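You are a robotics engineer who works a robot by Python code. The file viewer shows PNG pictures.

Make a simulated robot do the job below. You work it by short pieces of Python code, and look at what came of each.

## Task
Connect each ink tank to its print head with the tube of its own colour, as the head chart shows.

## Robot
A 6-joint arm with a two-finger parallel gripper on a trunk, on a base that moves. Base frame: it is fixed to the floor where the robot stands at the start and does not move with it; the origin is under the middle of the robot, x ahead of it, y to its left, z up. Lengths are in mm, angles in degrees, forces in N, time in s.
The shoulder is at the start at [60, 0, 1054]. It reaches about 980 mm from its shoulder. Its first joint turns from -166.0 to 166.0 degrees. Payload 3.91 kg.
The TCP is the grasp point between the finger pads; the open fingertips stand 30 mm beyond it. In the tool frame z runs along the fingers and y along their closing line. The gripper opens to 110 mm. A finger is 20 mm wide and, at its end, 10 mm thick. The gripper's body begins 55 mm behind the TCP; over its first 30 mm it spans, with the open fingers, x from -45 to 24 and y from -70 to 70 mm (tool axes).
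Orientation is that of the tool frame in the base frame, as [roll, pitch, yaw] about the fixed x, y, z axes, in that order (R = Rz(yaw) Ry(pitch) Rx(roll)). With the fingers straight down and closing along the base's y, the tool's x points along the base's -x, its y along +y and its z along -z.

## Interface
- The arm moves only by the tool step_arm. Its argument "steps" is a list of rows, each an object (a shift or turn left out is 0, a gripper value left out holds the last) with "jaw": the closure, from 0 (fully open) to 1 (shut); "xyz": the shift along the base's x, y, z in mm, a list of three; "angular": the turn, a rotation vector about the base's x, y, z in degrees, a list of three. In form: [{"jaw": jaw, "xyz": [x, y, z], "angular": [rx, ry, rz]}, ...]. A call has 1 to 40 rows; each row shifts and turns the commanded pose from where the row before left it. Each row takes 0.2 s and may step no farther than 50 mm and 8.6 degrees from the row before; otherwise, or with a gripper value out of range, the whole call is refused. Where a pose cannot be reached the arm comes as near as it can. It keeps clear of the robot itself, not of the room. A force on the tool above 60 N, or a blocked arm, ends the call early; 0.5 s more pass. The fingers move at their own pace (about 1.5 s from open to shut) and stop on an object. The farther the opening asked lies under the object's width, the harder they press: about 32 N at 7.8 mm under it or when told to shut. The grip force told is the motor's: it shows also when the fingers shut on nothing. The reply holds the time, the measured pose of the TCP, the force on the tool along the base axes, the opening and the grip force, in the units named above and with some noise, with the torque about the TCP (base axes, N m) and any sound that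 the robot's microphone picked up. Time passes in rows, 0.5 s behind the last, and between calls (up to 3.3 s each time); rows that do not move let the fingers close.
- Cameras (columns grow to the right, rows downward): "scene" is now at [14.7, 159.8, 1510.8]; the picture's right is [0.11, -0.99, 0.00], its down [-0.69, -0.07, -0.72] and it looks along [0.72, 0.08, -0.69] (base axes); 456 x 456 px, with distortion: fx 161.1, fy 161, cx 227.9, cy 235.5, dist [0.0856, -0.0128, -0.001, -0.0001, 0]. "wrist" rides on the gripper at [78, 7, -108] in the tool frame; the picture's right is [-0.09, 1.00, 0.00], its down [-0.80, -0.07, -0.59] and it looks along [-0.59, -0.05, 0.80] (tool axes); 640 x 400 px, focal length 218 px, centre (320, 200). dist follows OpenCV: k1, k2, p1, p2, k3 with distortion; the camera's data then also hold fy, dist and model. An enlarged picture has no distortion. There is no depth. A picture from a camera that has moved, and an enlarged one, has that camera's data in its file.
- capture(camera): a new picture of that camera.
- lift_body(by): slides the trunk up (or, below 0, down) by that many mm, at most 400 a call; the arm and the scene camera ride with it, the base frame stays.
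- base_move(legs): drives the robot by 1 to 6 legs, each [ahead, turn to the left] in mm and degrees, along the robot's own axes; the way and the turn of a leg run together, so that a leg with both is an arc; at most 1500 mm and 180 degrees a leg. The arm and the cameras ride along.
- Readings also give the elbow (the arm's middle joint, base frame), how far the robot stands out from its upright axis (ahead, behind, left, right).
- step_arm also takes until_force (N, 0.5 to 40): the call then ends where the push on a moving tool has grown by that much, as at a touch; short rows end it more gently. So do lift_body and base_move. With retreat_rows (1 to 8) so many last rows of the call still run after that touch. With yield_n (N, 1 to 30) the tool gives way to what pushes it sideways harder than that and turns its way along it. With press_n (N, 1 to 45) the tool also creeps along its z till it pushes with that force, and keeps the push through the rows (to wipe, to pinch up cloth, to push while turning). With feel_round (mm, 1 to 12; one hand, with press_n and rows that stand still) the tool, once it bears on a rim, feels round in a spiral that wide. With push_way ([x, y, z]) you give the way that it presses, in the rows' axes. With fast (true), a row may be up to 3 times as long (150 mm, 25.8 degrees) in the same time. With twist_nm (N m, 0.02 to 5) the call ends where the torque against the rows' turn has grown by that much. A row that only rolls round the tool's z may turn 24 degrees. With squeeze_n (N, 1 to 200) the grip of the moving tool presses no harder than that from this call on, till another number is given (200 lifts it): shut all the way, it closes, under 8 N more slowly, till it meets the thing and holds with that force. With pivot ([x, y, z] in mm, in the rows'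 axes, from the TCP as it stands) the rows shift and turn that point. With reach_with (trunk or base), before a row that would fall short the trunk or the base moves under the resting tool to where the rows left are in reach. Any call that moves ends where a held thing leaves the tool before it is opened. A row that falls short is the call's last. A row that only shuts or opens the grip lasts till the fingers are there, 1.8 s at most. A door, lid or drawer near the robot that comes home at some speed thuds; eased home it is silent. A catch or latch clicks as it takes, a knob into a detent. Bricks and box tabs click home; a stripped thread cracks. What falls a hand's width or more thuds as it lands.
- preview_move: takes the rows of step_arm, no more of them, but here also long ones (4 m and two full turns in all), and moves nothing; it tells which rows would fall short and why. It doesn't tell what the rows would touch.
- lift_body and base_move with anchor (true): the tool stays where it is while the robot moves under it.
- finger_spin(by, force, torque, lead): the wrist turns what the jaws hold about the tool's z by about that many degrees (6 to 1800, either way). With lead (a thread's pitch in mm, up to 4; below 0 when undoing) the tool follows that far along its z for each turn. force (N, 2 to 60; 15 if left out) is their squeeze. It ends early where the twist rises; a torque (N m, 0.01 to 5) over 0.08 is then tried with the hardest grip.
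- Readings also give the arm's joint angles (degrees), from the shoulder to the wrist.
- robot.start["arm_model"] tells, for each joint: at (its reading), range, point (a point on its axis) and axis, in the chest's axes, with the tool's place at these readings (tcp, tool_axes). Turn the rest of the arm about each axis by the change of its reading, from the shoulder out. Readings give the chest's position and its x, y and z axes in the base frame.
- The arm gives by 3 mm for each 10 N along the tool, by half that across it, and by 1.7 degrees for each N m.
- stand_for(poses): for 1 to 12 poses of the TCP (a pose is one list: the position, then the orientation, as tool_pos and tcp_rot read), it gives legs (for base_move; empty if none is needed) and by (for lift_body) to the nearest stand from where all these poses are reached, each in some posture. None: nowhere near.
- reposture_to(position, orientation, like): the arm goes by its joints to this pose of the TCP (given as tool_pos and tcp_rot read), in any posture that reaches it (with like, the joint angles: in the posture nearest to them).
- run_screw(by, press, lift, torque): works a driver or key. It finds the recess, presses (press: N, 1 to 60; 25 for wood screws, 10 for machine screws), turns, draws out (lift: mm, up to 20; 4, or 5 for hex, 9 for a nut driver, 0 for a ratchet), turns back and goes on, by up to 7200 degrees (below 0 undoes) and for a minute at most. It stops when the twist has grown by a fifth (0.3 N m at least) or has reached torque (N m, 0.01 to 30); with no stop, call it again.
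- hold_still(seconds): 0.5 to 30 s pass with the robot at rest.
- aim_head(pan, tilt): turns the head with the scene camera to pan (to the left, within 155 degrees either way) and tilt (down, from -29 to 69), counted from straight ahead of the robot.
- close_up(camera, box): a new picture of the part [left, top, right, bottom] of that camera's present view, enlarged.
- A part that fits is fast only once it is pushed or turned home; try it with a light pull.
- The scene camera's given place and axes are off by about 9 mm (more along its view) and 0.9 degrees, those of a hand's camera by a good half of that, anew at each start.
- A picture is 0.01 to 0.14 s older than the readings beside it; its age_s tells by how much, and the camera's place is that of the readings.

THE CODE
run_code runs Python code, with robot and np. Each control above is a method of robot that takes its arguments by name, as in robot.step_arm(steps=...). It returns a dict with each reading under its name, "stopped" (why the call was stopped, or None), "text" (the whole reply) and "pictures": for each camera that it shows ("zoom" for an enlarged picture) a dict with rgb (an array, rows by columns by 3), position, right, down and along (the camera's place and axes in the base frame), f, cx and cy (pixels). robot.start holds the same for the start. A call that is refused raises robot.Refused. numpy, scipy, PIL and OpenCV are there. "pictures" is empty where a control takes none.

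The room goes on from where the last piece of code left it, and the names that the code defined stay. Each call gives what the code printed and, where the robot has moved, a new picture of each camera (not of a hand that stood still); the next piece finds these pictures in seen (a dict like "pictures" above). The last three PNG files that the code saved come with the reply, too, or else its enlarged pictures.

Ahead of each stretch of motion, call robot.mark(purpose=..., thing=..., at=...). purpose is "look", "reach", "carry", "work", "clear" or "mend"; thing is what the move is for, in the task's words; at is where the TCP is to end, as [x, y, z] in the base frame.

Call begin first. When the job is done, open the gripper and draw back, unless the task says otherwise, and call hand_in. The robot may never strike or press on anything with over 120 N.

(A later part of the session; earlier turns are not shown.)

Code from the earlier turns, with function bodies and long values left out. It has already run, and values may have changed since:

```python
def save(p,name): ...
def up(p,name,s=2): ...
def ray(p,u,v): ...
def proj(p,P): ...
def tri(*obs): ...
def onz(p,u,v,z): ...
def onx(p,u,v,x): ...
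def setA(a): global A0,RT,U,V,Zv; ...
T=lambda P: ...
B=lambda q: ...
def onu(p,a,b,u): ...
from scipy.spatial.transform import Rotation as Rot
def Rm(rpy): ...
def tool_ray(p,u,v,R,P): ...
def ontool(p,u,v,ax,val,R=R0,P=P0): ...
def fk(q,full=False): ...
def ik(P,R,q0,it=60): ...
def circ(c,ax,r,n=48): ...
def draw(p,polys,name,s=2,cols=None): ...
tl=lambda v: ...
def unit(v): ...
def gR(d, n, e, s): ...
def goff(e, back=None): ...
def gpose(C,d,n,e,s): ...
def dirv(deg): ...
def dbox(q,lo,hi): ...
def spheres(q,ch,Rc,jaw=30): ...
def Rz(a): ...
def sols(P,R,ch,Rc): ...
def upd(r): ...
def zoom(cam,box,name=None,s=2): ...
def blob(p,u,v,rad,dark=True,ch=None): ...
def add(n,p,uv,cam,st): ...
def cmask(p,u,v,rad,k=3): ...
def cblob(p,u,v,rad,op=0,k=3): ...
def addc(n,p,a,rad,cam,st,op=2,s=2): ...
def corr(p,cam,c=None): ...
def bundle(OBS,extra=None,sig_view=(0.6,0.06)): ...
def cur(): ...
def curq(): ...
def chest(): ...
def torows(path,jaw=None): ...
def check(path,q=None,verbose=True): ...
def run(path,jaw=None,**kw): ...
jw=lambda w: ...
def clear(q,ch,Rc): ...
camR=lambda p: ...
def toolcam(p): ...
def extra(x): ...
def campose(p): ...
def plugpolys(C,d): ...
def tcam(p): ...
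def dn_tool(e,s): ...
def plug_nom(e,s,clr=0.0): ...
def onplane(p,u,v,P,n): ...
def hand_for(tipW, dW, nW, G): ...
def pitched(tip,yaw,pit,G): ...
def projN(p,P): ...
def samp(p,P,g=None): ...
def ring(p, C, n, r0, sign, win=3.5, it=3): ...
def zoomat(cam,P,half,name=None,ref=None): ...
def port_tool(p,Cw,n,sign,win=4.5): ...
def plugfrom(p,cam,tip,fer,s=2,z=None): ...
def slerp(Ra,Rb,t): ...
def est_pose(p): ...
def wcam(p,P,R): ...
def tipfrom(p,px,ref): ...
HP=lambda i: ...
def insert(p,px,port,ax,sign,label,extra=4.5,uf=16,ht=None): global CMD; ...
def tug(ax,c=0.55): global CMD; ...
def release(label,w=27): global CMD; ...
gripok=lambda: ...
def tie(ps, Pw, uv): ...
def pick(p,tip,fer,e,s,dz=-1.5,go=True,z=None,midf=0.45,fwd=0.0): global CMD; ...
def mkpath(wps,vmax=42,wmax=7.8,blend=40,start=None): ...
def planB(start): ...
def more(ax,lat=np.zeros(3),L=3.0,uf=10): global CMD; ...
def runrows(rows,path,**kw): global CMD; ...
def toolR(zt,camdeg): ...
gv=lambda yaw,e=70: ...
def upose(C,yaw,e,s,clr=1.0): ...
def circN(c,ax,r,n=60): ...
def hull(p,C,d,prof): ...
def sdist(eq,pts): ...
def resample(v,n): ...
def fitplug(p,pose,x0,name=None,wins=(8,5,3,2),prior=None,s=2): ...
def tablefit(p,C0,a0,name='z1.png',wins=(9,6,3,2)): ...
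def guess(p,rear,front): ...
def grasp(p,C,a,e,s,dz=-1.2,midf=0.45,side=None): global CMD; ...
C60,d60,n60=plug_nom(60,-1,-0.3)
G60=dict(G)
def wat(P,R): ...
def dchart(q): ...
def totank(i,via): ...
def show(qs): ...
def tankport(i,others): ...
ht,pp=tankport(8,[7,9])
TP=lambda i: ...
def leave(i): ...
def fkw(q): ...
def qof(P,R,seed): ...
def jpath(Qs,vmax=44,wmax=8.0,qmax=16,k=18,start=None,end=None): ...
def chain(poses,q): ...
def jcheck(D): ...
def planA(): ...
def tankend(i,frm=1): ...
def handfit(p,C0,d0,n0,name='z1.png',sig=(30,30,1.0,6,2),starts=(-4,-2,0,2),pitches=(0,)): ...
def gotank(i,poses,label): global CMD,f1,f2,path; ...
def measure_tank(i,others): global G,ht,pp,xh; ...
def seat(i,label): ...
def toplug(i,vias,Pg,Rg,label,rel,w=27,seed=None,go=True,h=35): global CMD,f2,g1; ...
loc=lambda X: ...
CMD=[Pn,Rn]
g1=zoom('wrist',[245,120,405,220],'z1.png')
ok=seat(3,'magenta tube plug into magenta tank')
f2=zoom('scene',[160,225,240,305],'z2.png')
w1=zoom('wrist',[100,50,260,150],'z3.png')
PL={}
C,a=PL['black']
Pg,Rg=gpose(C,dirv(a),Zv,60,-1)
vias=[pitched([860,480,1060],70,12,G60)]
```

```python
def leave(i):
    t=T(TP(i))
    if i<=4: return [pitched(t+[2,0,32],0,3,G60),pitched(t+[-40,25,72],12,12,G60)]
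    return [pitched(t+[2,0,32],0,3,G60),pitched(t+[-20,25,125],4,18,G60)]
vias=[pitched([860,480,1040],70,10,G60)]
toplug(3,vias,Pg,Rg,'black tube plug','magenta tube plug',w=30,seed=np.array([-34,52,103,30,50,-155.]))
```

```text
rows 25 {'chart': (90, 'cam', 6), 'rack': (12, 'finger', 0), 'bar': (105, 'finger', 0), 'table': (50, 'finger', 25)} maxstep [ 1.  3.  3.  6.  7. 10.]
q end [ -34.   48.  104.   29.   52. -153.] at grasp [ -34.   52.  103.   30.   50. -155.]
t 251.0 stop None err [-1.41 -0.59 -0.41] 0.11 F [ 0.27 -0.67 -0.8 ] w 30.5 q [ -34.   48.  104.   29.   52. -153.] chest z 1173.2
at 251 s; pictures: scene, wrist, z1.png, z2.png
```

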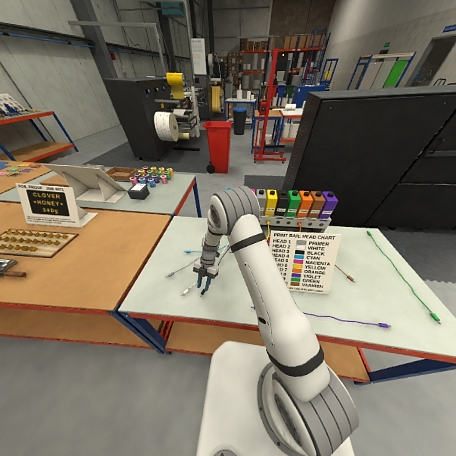

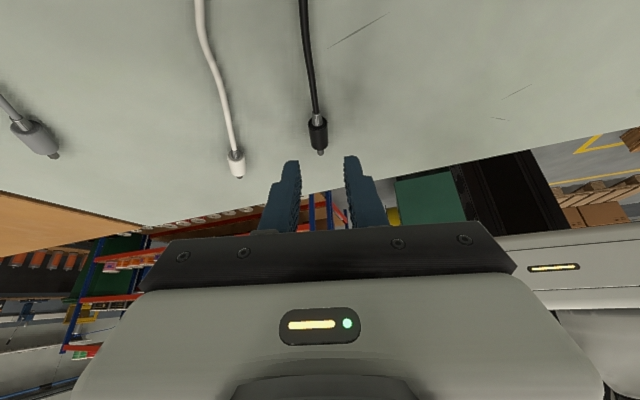

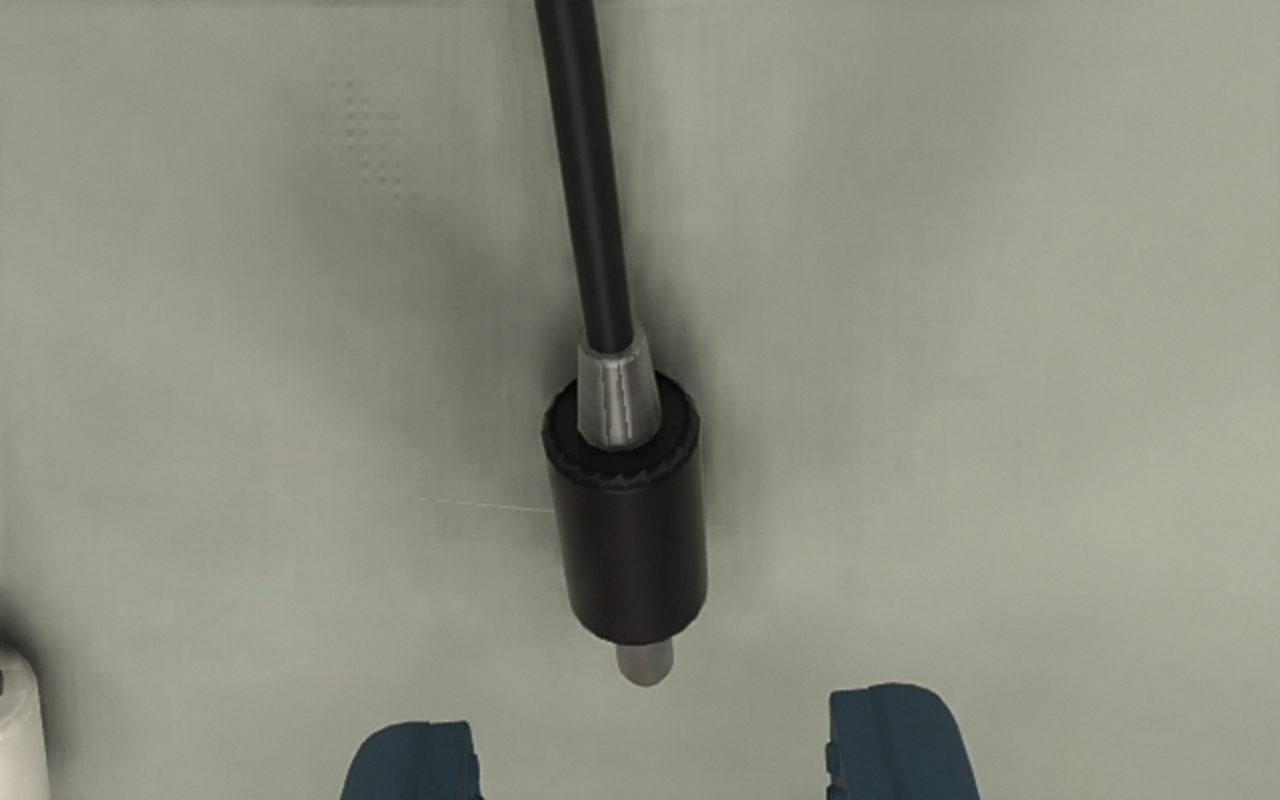

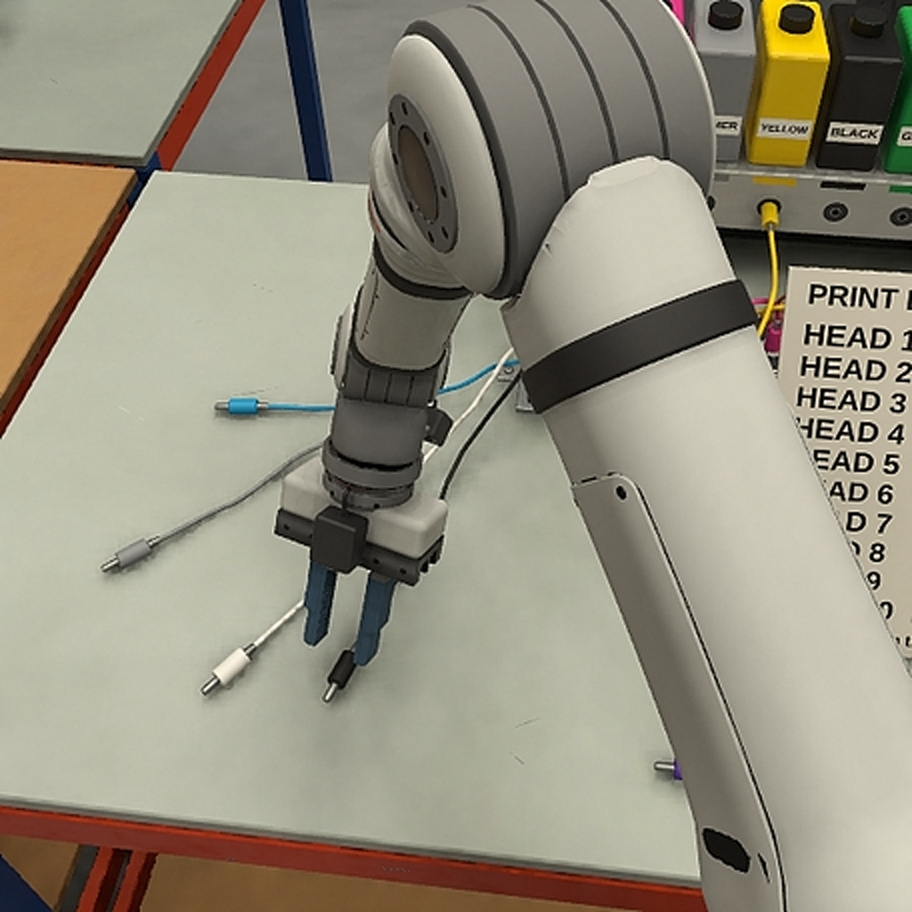

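```python
C,a=guess(g1,(621,425),(645,670));C,a=tablefit(g1,C,a,'z3.png')
grasp(g1,C,a,60,-1)
G=dict(G60)
e1=zoom('wrist',[270,138,377,205]);Ch,dh,xh=handfit(e1,C60,d60,n60,name='z1.png')
tipn=T(CMD[0]+CMD[1]@G['tip']);print(tipn)
poses=[pitched(tipn+[14,-4,50],160,3,G),pitched([800,480,1010],85,10,G),pitched([975,330,1048],10,22,G),pitched([1022,215,1040],2,20,G)]+tankend(6,1)
pa,D=jpath(chain([CMD]+poses,curq()));cl=jcheck(D);print(np.c_[D,[T(p[0]+p[1]@G['tip']) for p in pa],[np.linalg.norm(p[0]+p[1]@G['tip']-HP(3)) for p in pa],[c['chart'][0] for c in cl]].round())
```

```text
fit [617.78 516.07 867.2 ] 163.1 inliers 0.86
delta [  0.1    0.72 -36.28] [ 0.08 -0.01 -0.4 ]
rows 4 ikerr 0.0 qmin [ -34.   48.  103.   29.   49. -155.] qmax [ -34.   52.  104.   30.   52. -153.] qend [ -34.   52.  103.   30.   49. -155.] maxstep [0. 2. 0. 1. 1. 1.] {'chart': (226, 'cam', 0), 'rack': (277, 'cam', 0), 'bar': (129, 'cam', 4), 'table': (14, 'finger', 4)}
t 252.1 stop None err [ 1.61 -0.2   0.12] 0.53 F [-0.9  1.1  0.5] w 30.5 q [ -34.   52.  103.   30.   50. -155.] chest z 1173.3
grip 13.7 32.2 F [1.55 0.6  4.2 ]
in hand: along,up,side,pitch,yaw [ 3.44 -2.11 -0.02 -0.07  0.09] inliers 0.73 score 23.5
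[590.31 523.9  865.38]
rows 29 {'chart': (26, 'cam', 27), 'rack': (37, 'finger', 29), 'bar': (93, 'finger', 29), 'table': (14, 'finger', 0)} maxstep [ 3.  4.  5.  4. 11. 10.]
[[ -34.   52.  103.   30.   49. -155.  590.  524.  865.  438.  227.]
 [ -33.   51.  103.   30.   50. -154.  594.  523.  877.  434.  224.]
 [ -33.   47.  104.   29.   50. -150.  604.  522.  903.  423.  215.]
 [ -32.   44.  105.   28.   49. -144.  620.  521.  921.  409.  200.]
 [ -30.   43.  105.   29.   48. -138.  640.  521.  929.  393.  183.]
 [ -29.   42.  105.   29.   47. -132.  660.  519.  937.  378.  168.]
 [ -28.   41.  104.   29.   45. -125.  681.  517.  946.  362.  152.]
 [ -26.   40.  104.   30.   44. -119.  702.  514.  955.  345.  138.]
 [ -25.   39.  104.   30.   43. -113.  723.  509.  966.  328.  125.]
 [ -24.   38.  104.   30.   41. -107.  743.  504.  976.  313.  114.]
 [ -22.   36.  104.   30.   40. -100.  763.  496.  988.  297.  104.]
 [ -21.   35.  103.   31.   39.  -94.  784.  488. 1000.  281.   96.]
 [ -20.   35.  102.   30.   38.  -87.  803.  479. 1009.  267.   91.]
 [ -19.   36.  100.   27.   39.  -77.  824.  468. 1013.  250.   87.]
 [ -18.   37.   97.   23.   41.  -67.  845.  457. 1016.  232.   85.]
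 [ -17.   37.   94.   20.   43.  -57.  864.  444. 1019.  215.   83.]
 [ -16.   38.   91.   17.   44.  -48.  884.  429. 1022.  199.   82.]
 [ -16.   39.   88.   13.   46.  -38.  902.  413. 1026.  183.   82.]
 [ -15.   40.   86.   10.   47.  -29.  920.  397. 1030.  170.   83.]
 [ -14.   41.   83.    7.   49.  -20.  937.  379. 1034.  159.   86.]
 [ -13.   42.   80.    4.   50.  -11.  953.  360. 1039.  151.   89.]
 [ -12.   43.   78.    1.   51.   -3.  967.  340. 1044.  147.   92.]
 [ -10.   44.   75.   -0.   52.    1.  985.  311. 1046.  141.   82.]
 [  -7.   46.   73.   -0.   52.    1. 1003.  271. 1044.  141.   62.]
 [  -3.   47.   71.   -0.   52.    0. 1018.  228. 1040.  151.   50.]
 [  -0.   48.   71.    0.   49.   -1. 1028.  189. 1032.  167.   45.]
 [   3.   48.   73.    2.   43.   -5. 1036.  153. 1020.  184.   35.]
 [   5.   48.   78.    4.   32.   -8. 1043.  137. 1004.  190.   26.]
 [   5.   48.   83.    8.   21.  -12. 1048.  131.  992.  192.   34.]
 [   5.   48.   85.    9.   17.  -13. 1050.  129.  988.  193.   39.]]
at 253 s; pictures: scene, wrist, z3.png, z1.png
```

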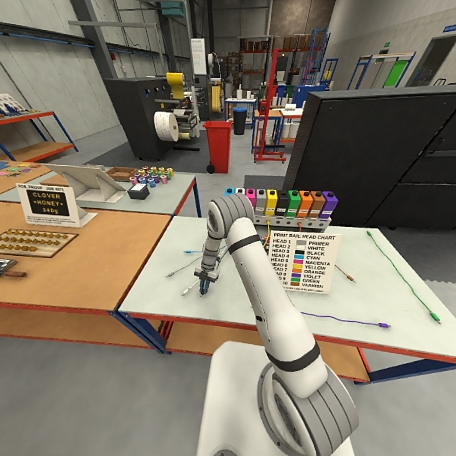

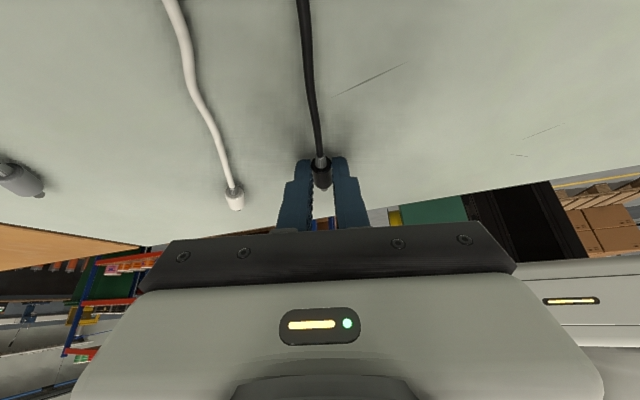

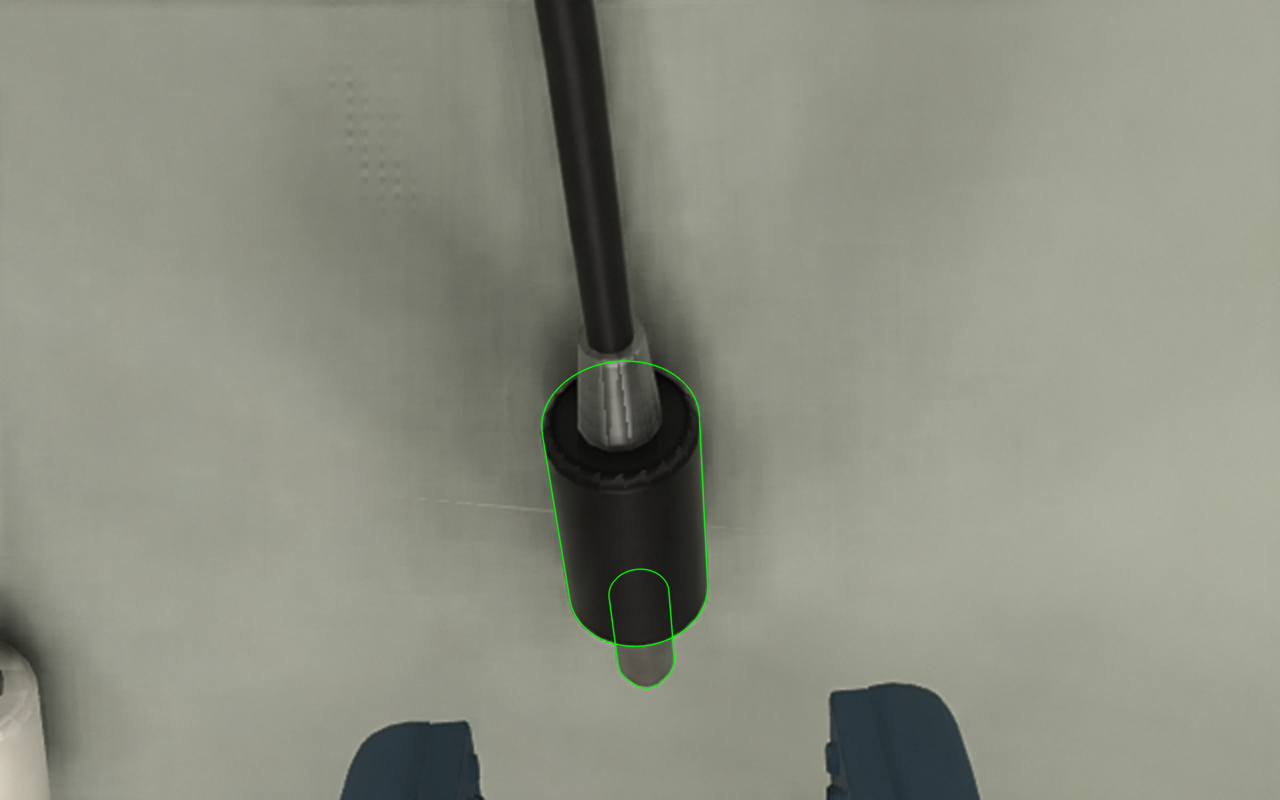

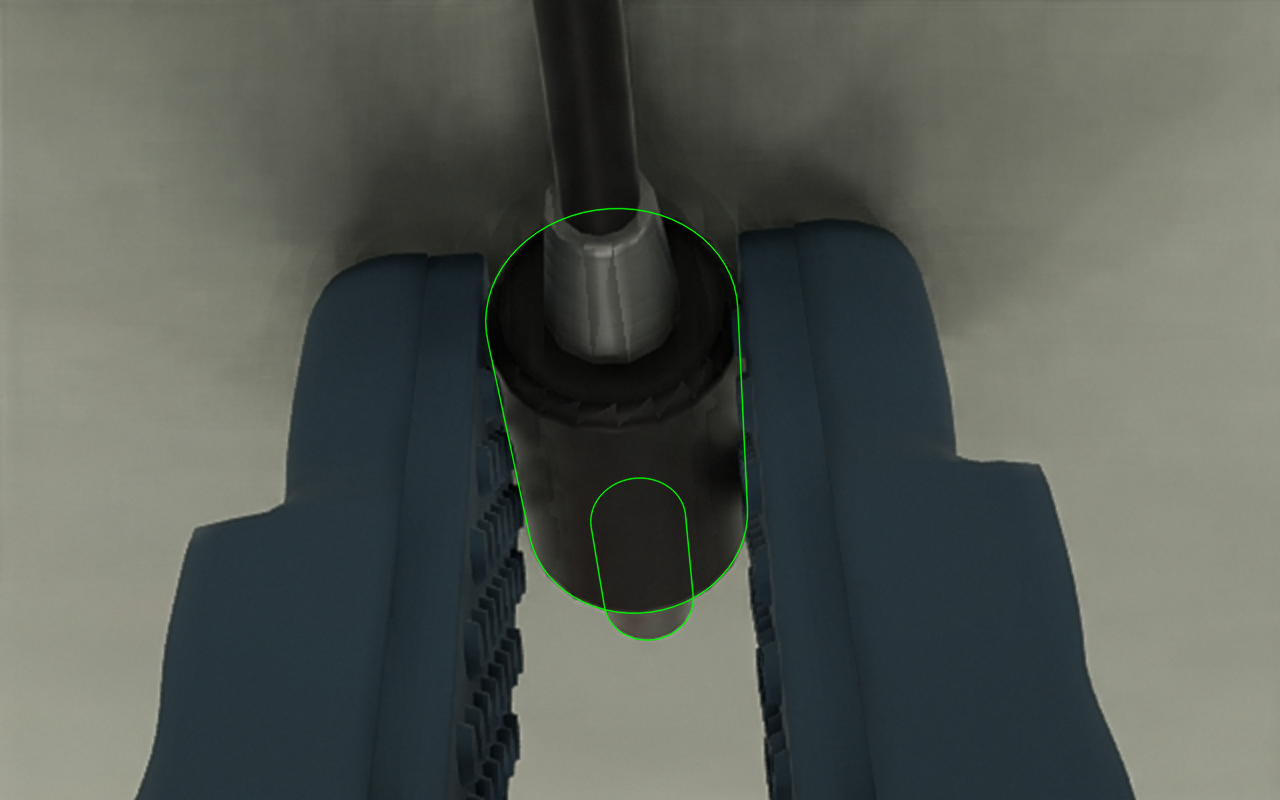

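```python
gotank(6,poses,'black tube plug to black tank')
print(gripok());measure_tank(6,[7,6])
up(pp,'z3.png',2)
```

```text
rows 29 {'chart': (26, 'cam', 27), 'rack': (37, 'finger', 29), 'bar': (93, 'finger', 29), 'table': (14, 'finger', 0)} maxstep [ 3.  4.  5.  4. 11. 10.]
t 260.2 stop None err [ 1.22  0.8  -2.8 ] 0.22 F [-0.57  0.22 -0.1 ] w 13.0 q [  5.  48.  84.   9.  17. -14.] chest z 1173.2
True
7 [1060.89  127.41  989.93] r 11.36 share 1.0 0.04
6 [1061.27  127.36  989.82] r 11.34 share 0.38 0.04
in hand: along,up,side,pitch,yaw [ 3.61 -2.06  0.01  2.03 -0.3 ] inliers 0.67 score 21.7
shift [ 7.91 -0.76  2.29] axis [ 1.   -0.01  0.04]
at 260 s; pictures: scene, wrist, z2.png, z1.png, z3.png
```

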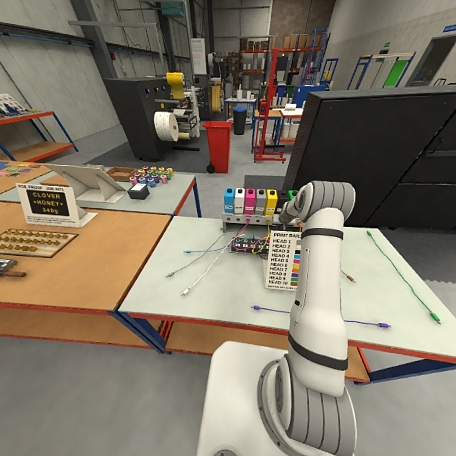

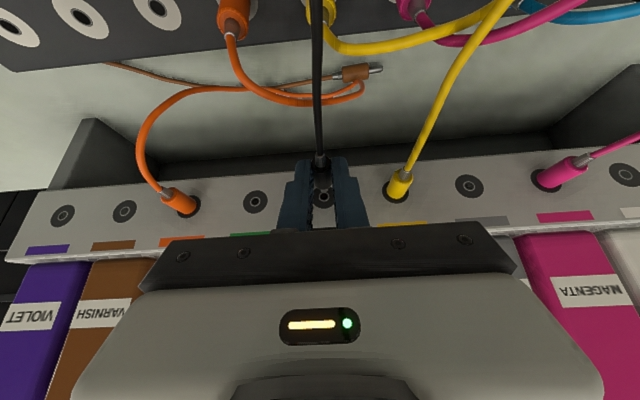

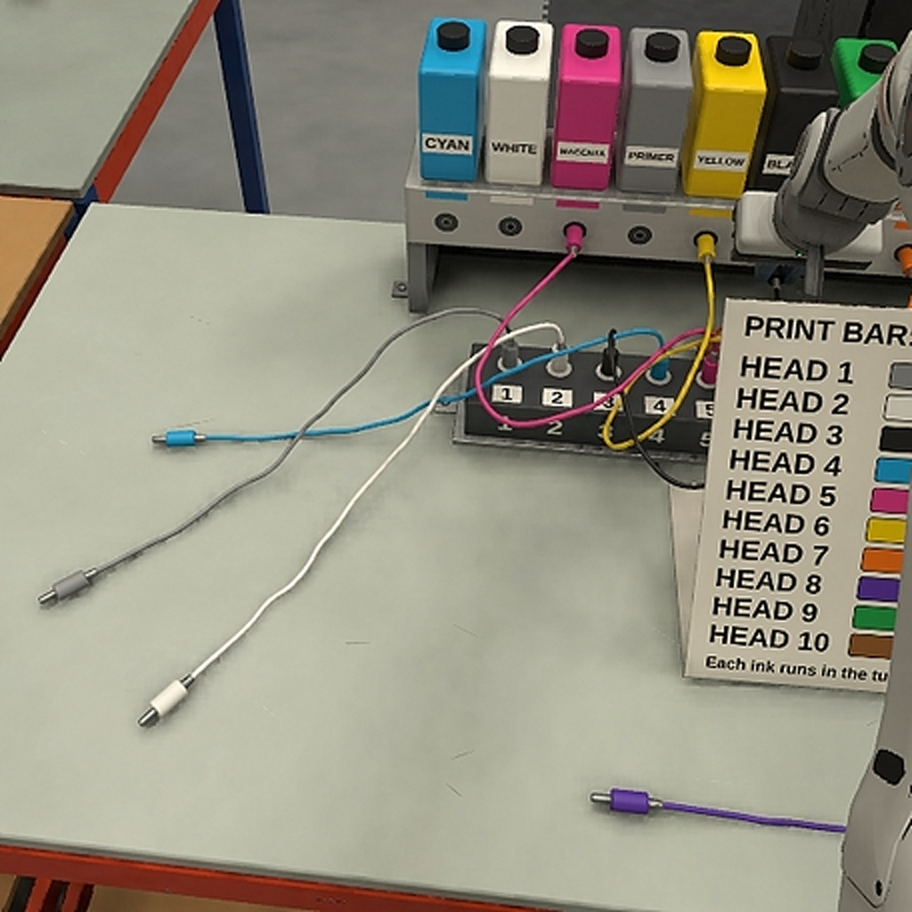

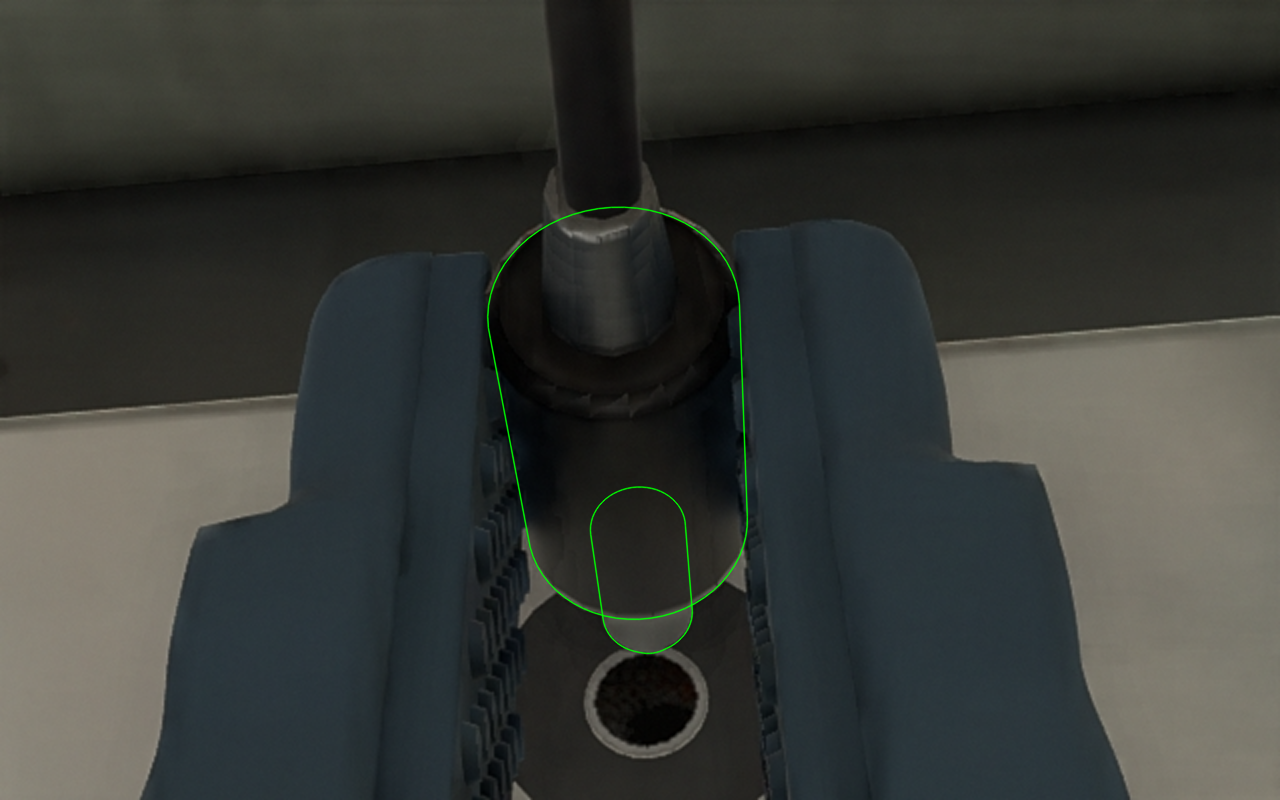

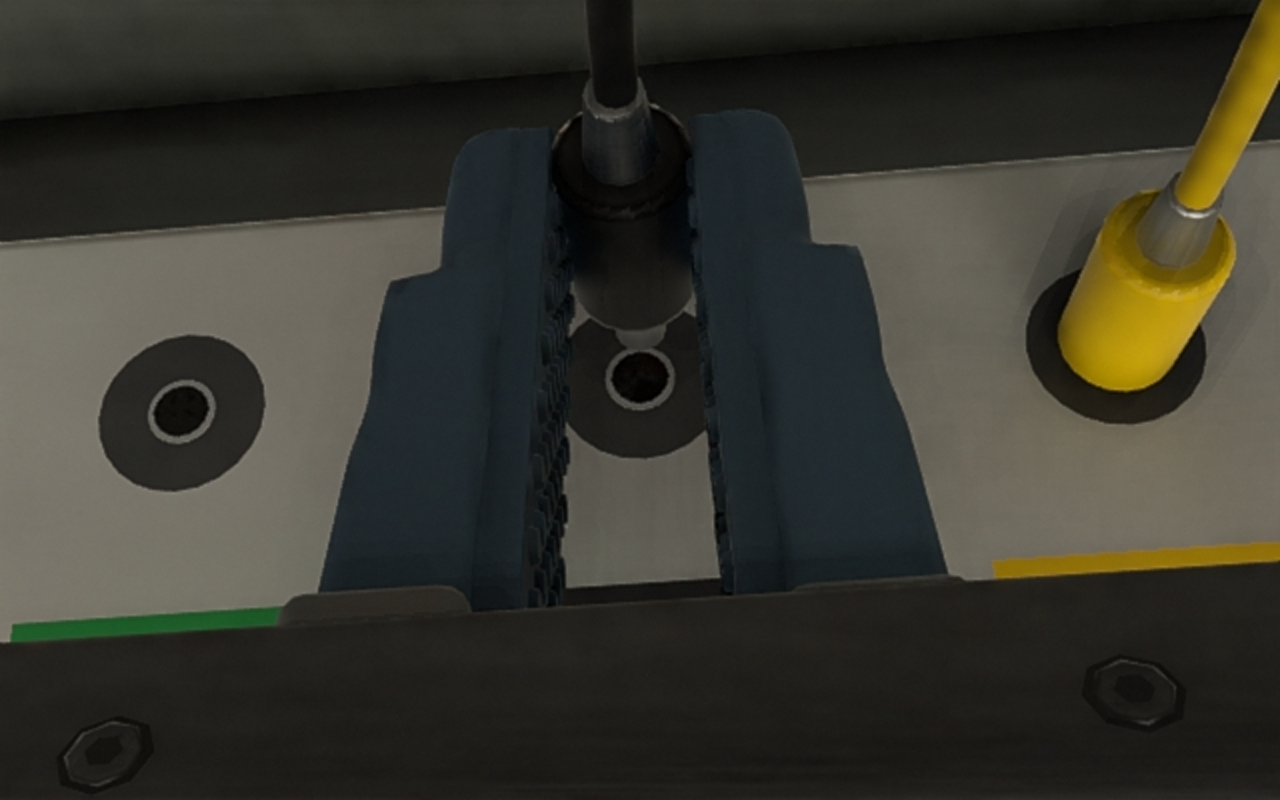

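```python
G['tip']=G['tip']-d60*0.9+n60*0.5
ok=seat(6,'black tube plug into black tank');print(ok)
e1=zoom('wrist',[270,138,377,205],'z1.png')
f2=zoom('scene',[160,225,240,305],'z2.png')
```

```text
lateral [ 0.   -0.76  1.79] gap 8.8 axis [ 1.   -0.01  0.04]
stop None ['heard: snap'] F [-8.63 -1.3  -2.  ] tq [-0.09, 0.24, -0.05]
tug 4.9 F [ 2.76 -0.97  0.1 ] []
True
at 263 s; pictures: scene, wrist, z1.png, z2.png
```

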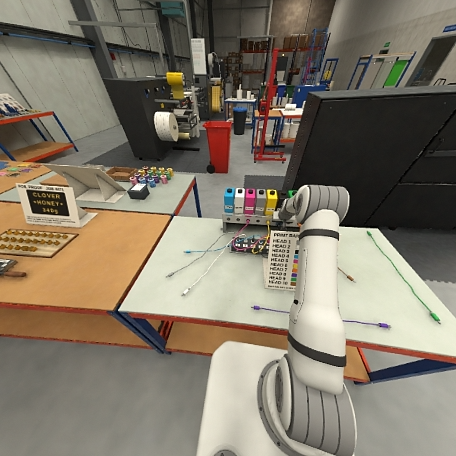

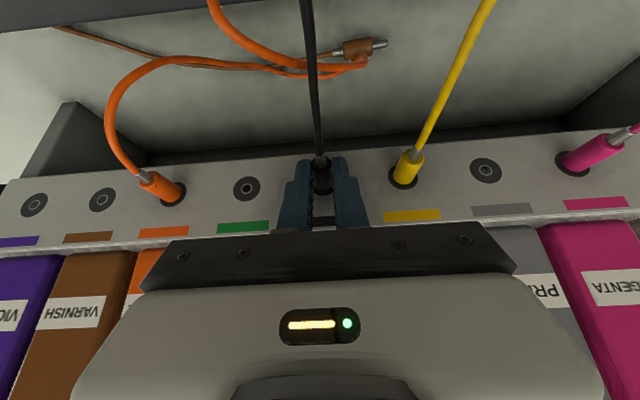

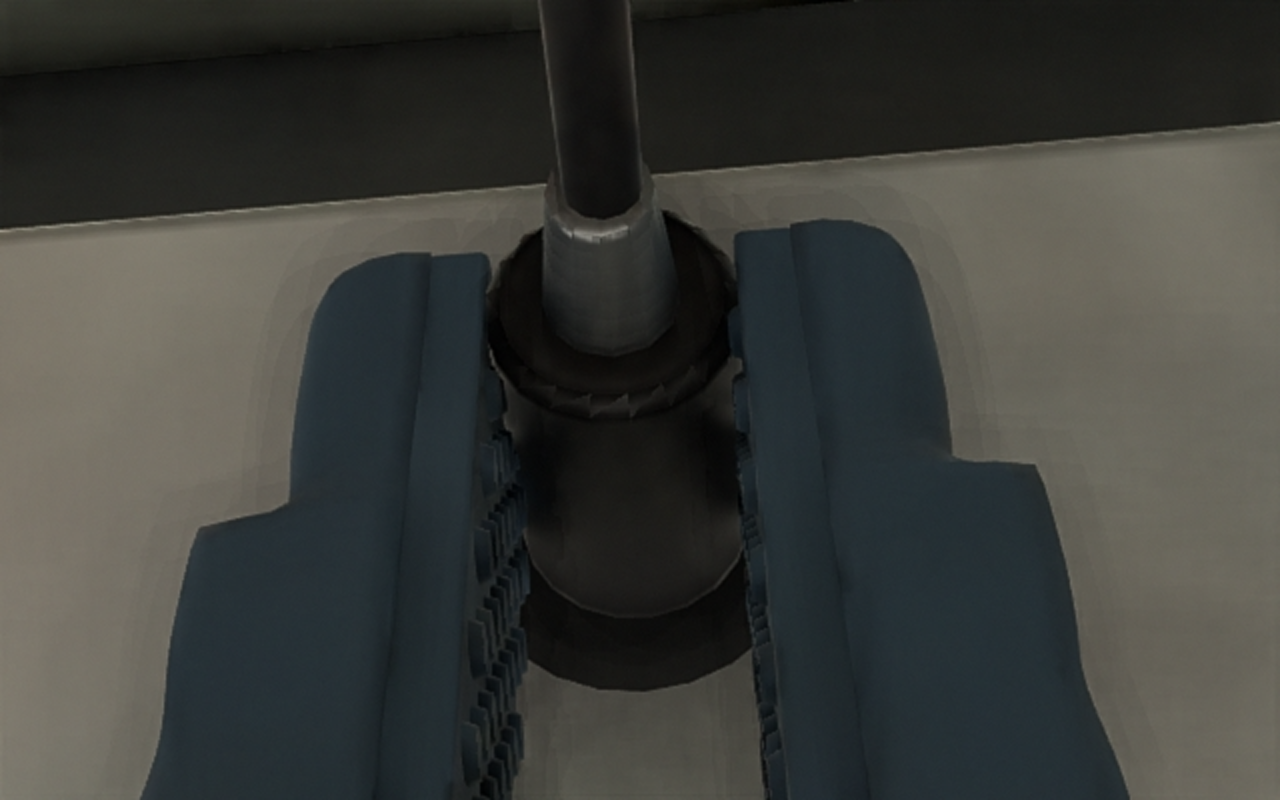

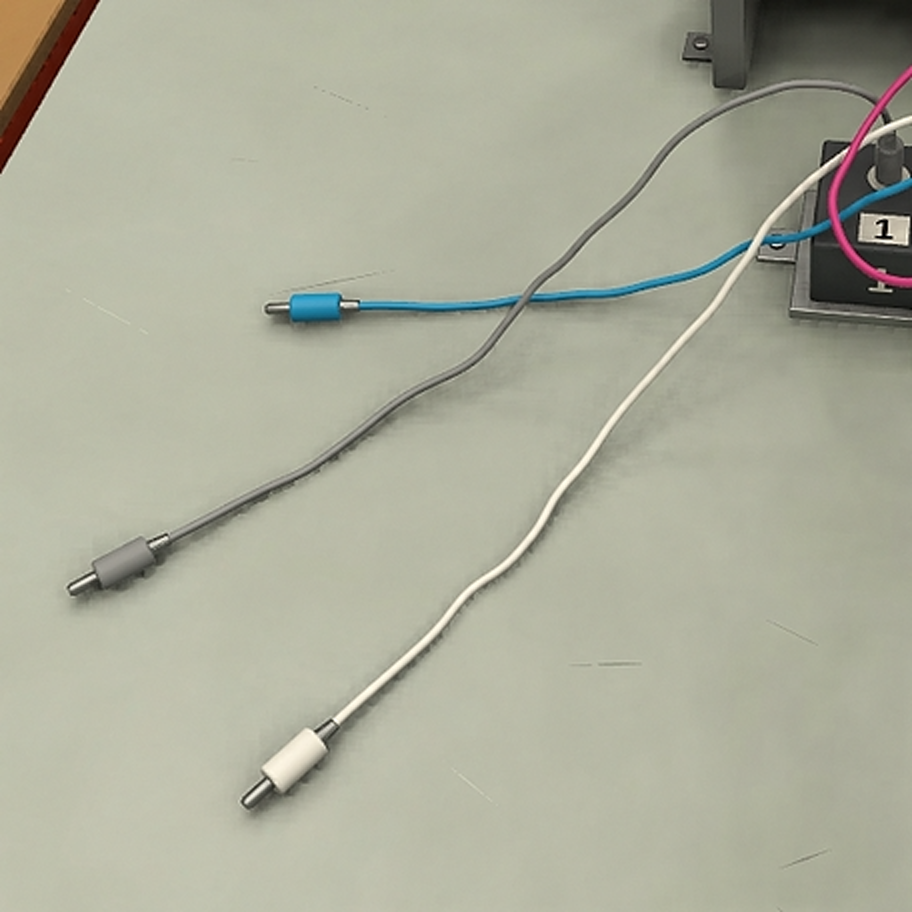

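```python
C,a=PL['white'];Pg,Rg=gpose(C,dirv(a),Zv,60,-1)
vias=[pitched([990,300,1085],12,20,G60),pitched([850,480,1045],70,10,G60)]
toplug(6,vias,Pg,Rg,'white tube plug','black tube plug',w=30,seed=np.array([-40,53,100,43,45,-142.]))
```

```text
rows 27 {'chart': (41, 'cam', 2), 'rack': (15, 'finger', 0), 'bar': (104, 'finger', 0), 'table': (50, 'finger', 27)} maxstep [ 3.  3.  6.  4. 13.  9.]
q end [ -40.   49.  102.   41.   47. -140.] at grasp [ -40.   53.  100.   43.   45. -142.]
t 269.9 stop None err [ 3.1   1.04 -1.81] 0.15 F [ 0.14 -0.33  0.4 ] w 30.1 q [ -39.   49.  101.   41.   47. -140.] chest z 1173.9
at 270 s; pictures: scene, wrist, z1.png, z2.png
```

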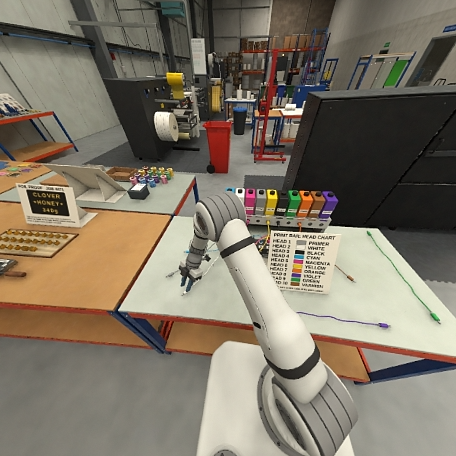

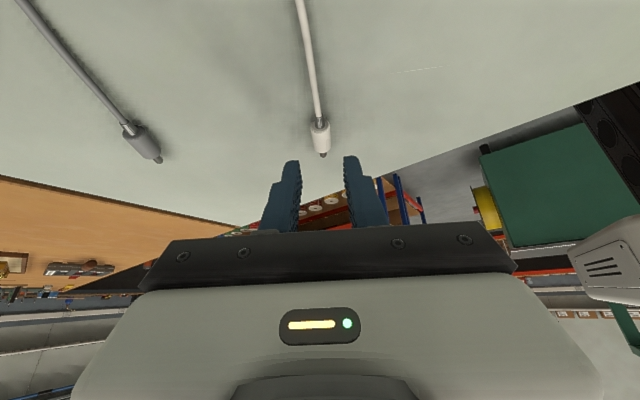

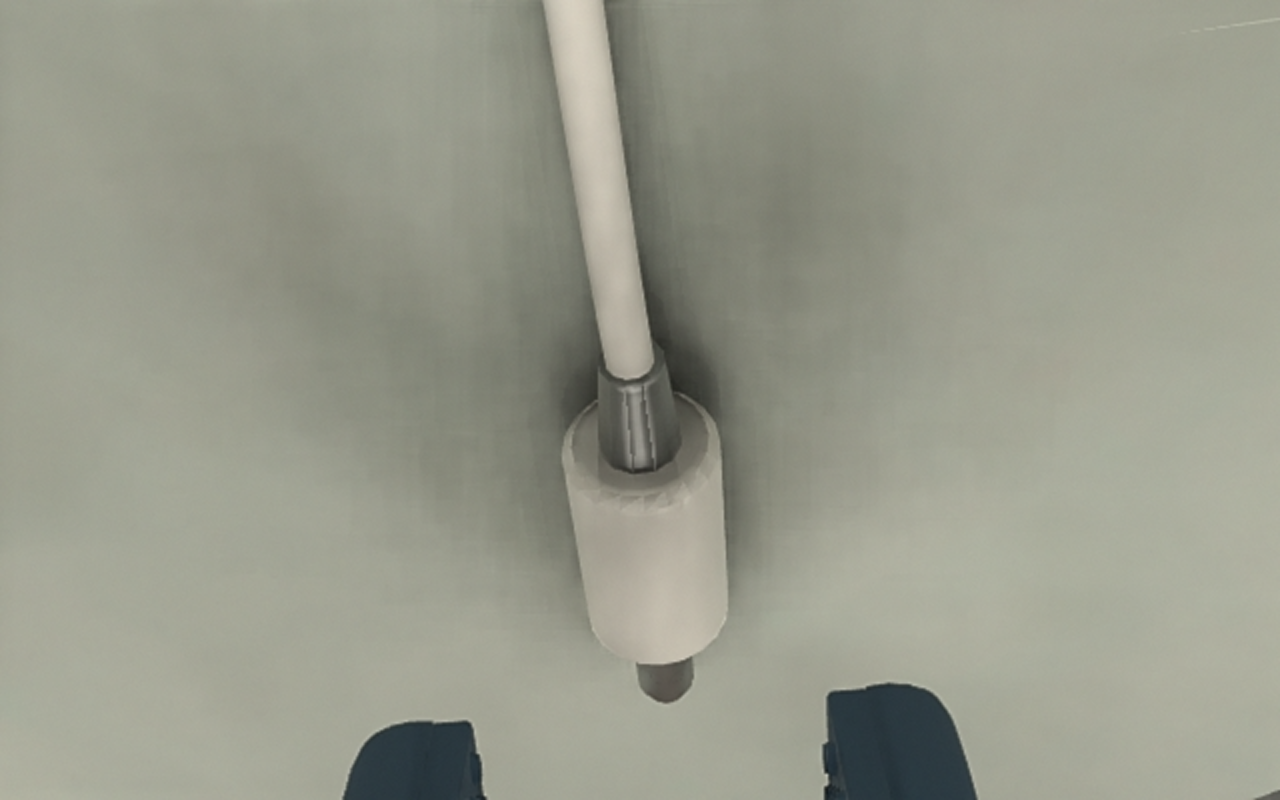

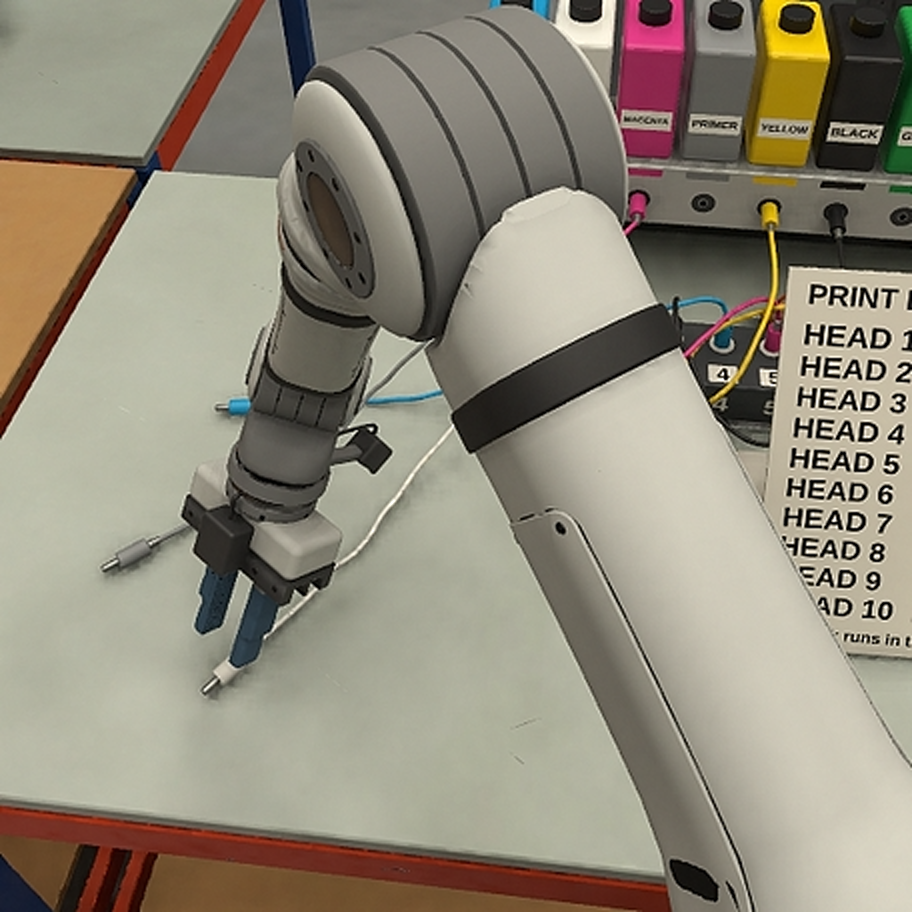

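```python
def sync(n=8):
    global CMD
    X=[campose(robot.capture(camera='wrist')['pictures']['wrist']) for _ in range(n)]+[cur()]
    Ps=np.array([x[0] for x in X]);R=Rot.from_matrix([x[1] for x in X]).mean().as_matrix()
    print('sync',T(Ps.mean(0)-CMD[0]),'sd',Ps.std(0).round(1),round(np.degrees(Rot.from_matrix(R@CMD[1].T).magnitude()),2));CMD=[Ps.mean(0),R]
sync()
def est_pose(p): return CMD[0].copy(),CMD[1].copy()
C,a=guess(g1,(641,448),(665,687));C,a=tablefit(g1,C,a,'z3.png')
grasp(g1,C,a,60,-1)
G=dict(G60)
e1=zoom('wrist',[270,138,377,205]);Ch,dh,xh=handfit(e1,C60,d60,n60,name='z1.png')
tipn=T(CMD[0]+CMD[1]@G['tip']);print(tipn)
poses=[pitched(tipn+[14,-8,50],142,3,G),pitched([800,550,985],80,8,G),pitched([960,440,1035],18,16,G)]+tankend(2,1)
pa,D=jpath(chain([CMD]+poses,curq()));cl=jcheck(D);print(np.c_[D,[T(p[0]+p[1]@G['tip']) for p in pa],[np.linalg.norm(p[0]+p[1]@G['tip']-HP(2)) for p in pa],[c['chart'][0] for c in cl]].round())
```

```text
sync [ 1.02  0.7  -0.76] sd [0.7 0.3 0.4] 0.21
fit [609.37 602.58 867.2 ] 145.5 inliers 0.94
delta [ -2.62   0.96 -35.47] [-0.17 -0.03  0.21]
rows 4 ikerr 0.0 qmin [ -40.   49.  100.   41.   45. -142.] qmax [ -39.   53.  101.   43.   47. -140.] qend [ -40.   53.  100.   43.   45. -142.] maxstep [0. 2. 0. 1. 1. 1.] {'chart': (272, 'cam', 0), 'rack': (306, 'cam', 0), 'bar': (176, 'cam', 4), 'table': (14, 'finger', 4)}
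t 270.9 stop None err [ 0.3  -1.15  1.42] 0.3 F [-0.98  0.71  0.6 ] w 30.1 q [ -40.   53.  100.   44.   44. -143.] chest z 1174.0
grip 13.6 32.3 F [ 0.55 -0.32  1.  ]
in hand: along,up,side,pitch,yaw [-1.54 -0.55  0.11 -0.53 -1.07] inliers 0.78 score 27.1
[585.55 618.35 865.38]
rows 24 {'chart': (145, 'fore', 24), 'rack': (37, 'finger', 24), 'bar': (93, 'finger', 24), 'table': (14, 'finger', 0)} maxstep [ 2.  4.  6.  7. 10. 12.]
[[ -40.   53.  100.   43.   45. -143.  586.  618.  865.  471.  273.]
 [ -40.   52.  101.   42.   45. -141.  589.  617.  876.  467.  271.]
 [ -39.   48.  102.   40.   44. -137.  599.  613.  901.  455.  262.]
 [ -38.   46.  103.   39.   43. -130.  619.  608.  920.  436.  247.]
 [ -36.   45.  103.   39.   42. -124.  643.  605.  927.  416.  232.]
 [ -35.   44.  102.   38.   40. -117.  668.  600.  934.  395.  218.]
 [ -33.   43.  102.   38.   39. -111.  692.  594.  942.  374.  204.]
 [ -32.   42.  102.   37.   37. -104.  717.  586.  950.  353.  191.]
 [ -30.   41.  101.   37.   35.  -98.  742.  577.  960.  331.  179.]
 [ -29.   40.  101.   36.   34.  -91.  767.  567.  970.  310.  169.]
 [ -27.   39.  101.   35.   33.  -85.  790.  556.  980.  290.  160.]
 [ -26.   39.   99.   32.   33.  -76.  812.  546.  987.  272.  156.]
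 [ -25.   40.   96.   28.   34.  -65.  832.  536.  992.  256.  156.]
 [ -25.   40.   94.   23.   35.  -53.  853.  525.  997.  239.  156.]
 [ -24.   41.   91.   18.   37.  -43.  873.  512. 1002.  223.  157.]
 [ -23.   41.   89.   14.   38.  -32.  893.  499. 1008.  208.  158.]
 [ -23.   42.   86.   10.   39.  -22.  912.  484. 1014.  194.  159.]
 [ -22.   42.   84.    5.   41.  -12.  931.  467. 1022.  182.  162.]
 [ -21.   43.   81.    1.   42.   -2.  950.  451. 1029.  173.  164.]
 [ -20.   45.   77.   -2.   44.    6.  974.  433. 1032.  164.  165.]
 [ -19.   49.   71.   -4.   46.   13. 1005.  413. 1027.  156.  165.]
 [ -18.   52.   67.   -7.   45.   20. 1031.  392. 1018.  151.  163.]
 [ -17.   52.   72.  -13.   36.   27. 1044.  377. 1003.  143.  157.]
 [ -17.   51.   77.  -20.   26.   33. 1048.  376.  992.  139.  150.]
 [ -17.   51.   79.  -22.   23.   36. 1050.  377.  988.  138.  145.]]
at 272 s; pictures: scene, wrist, z3.png, z1.png
```

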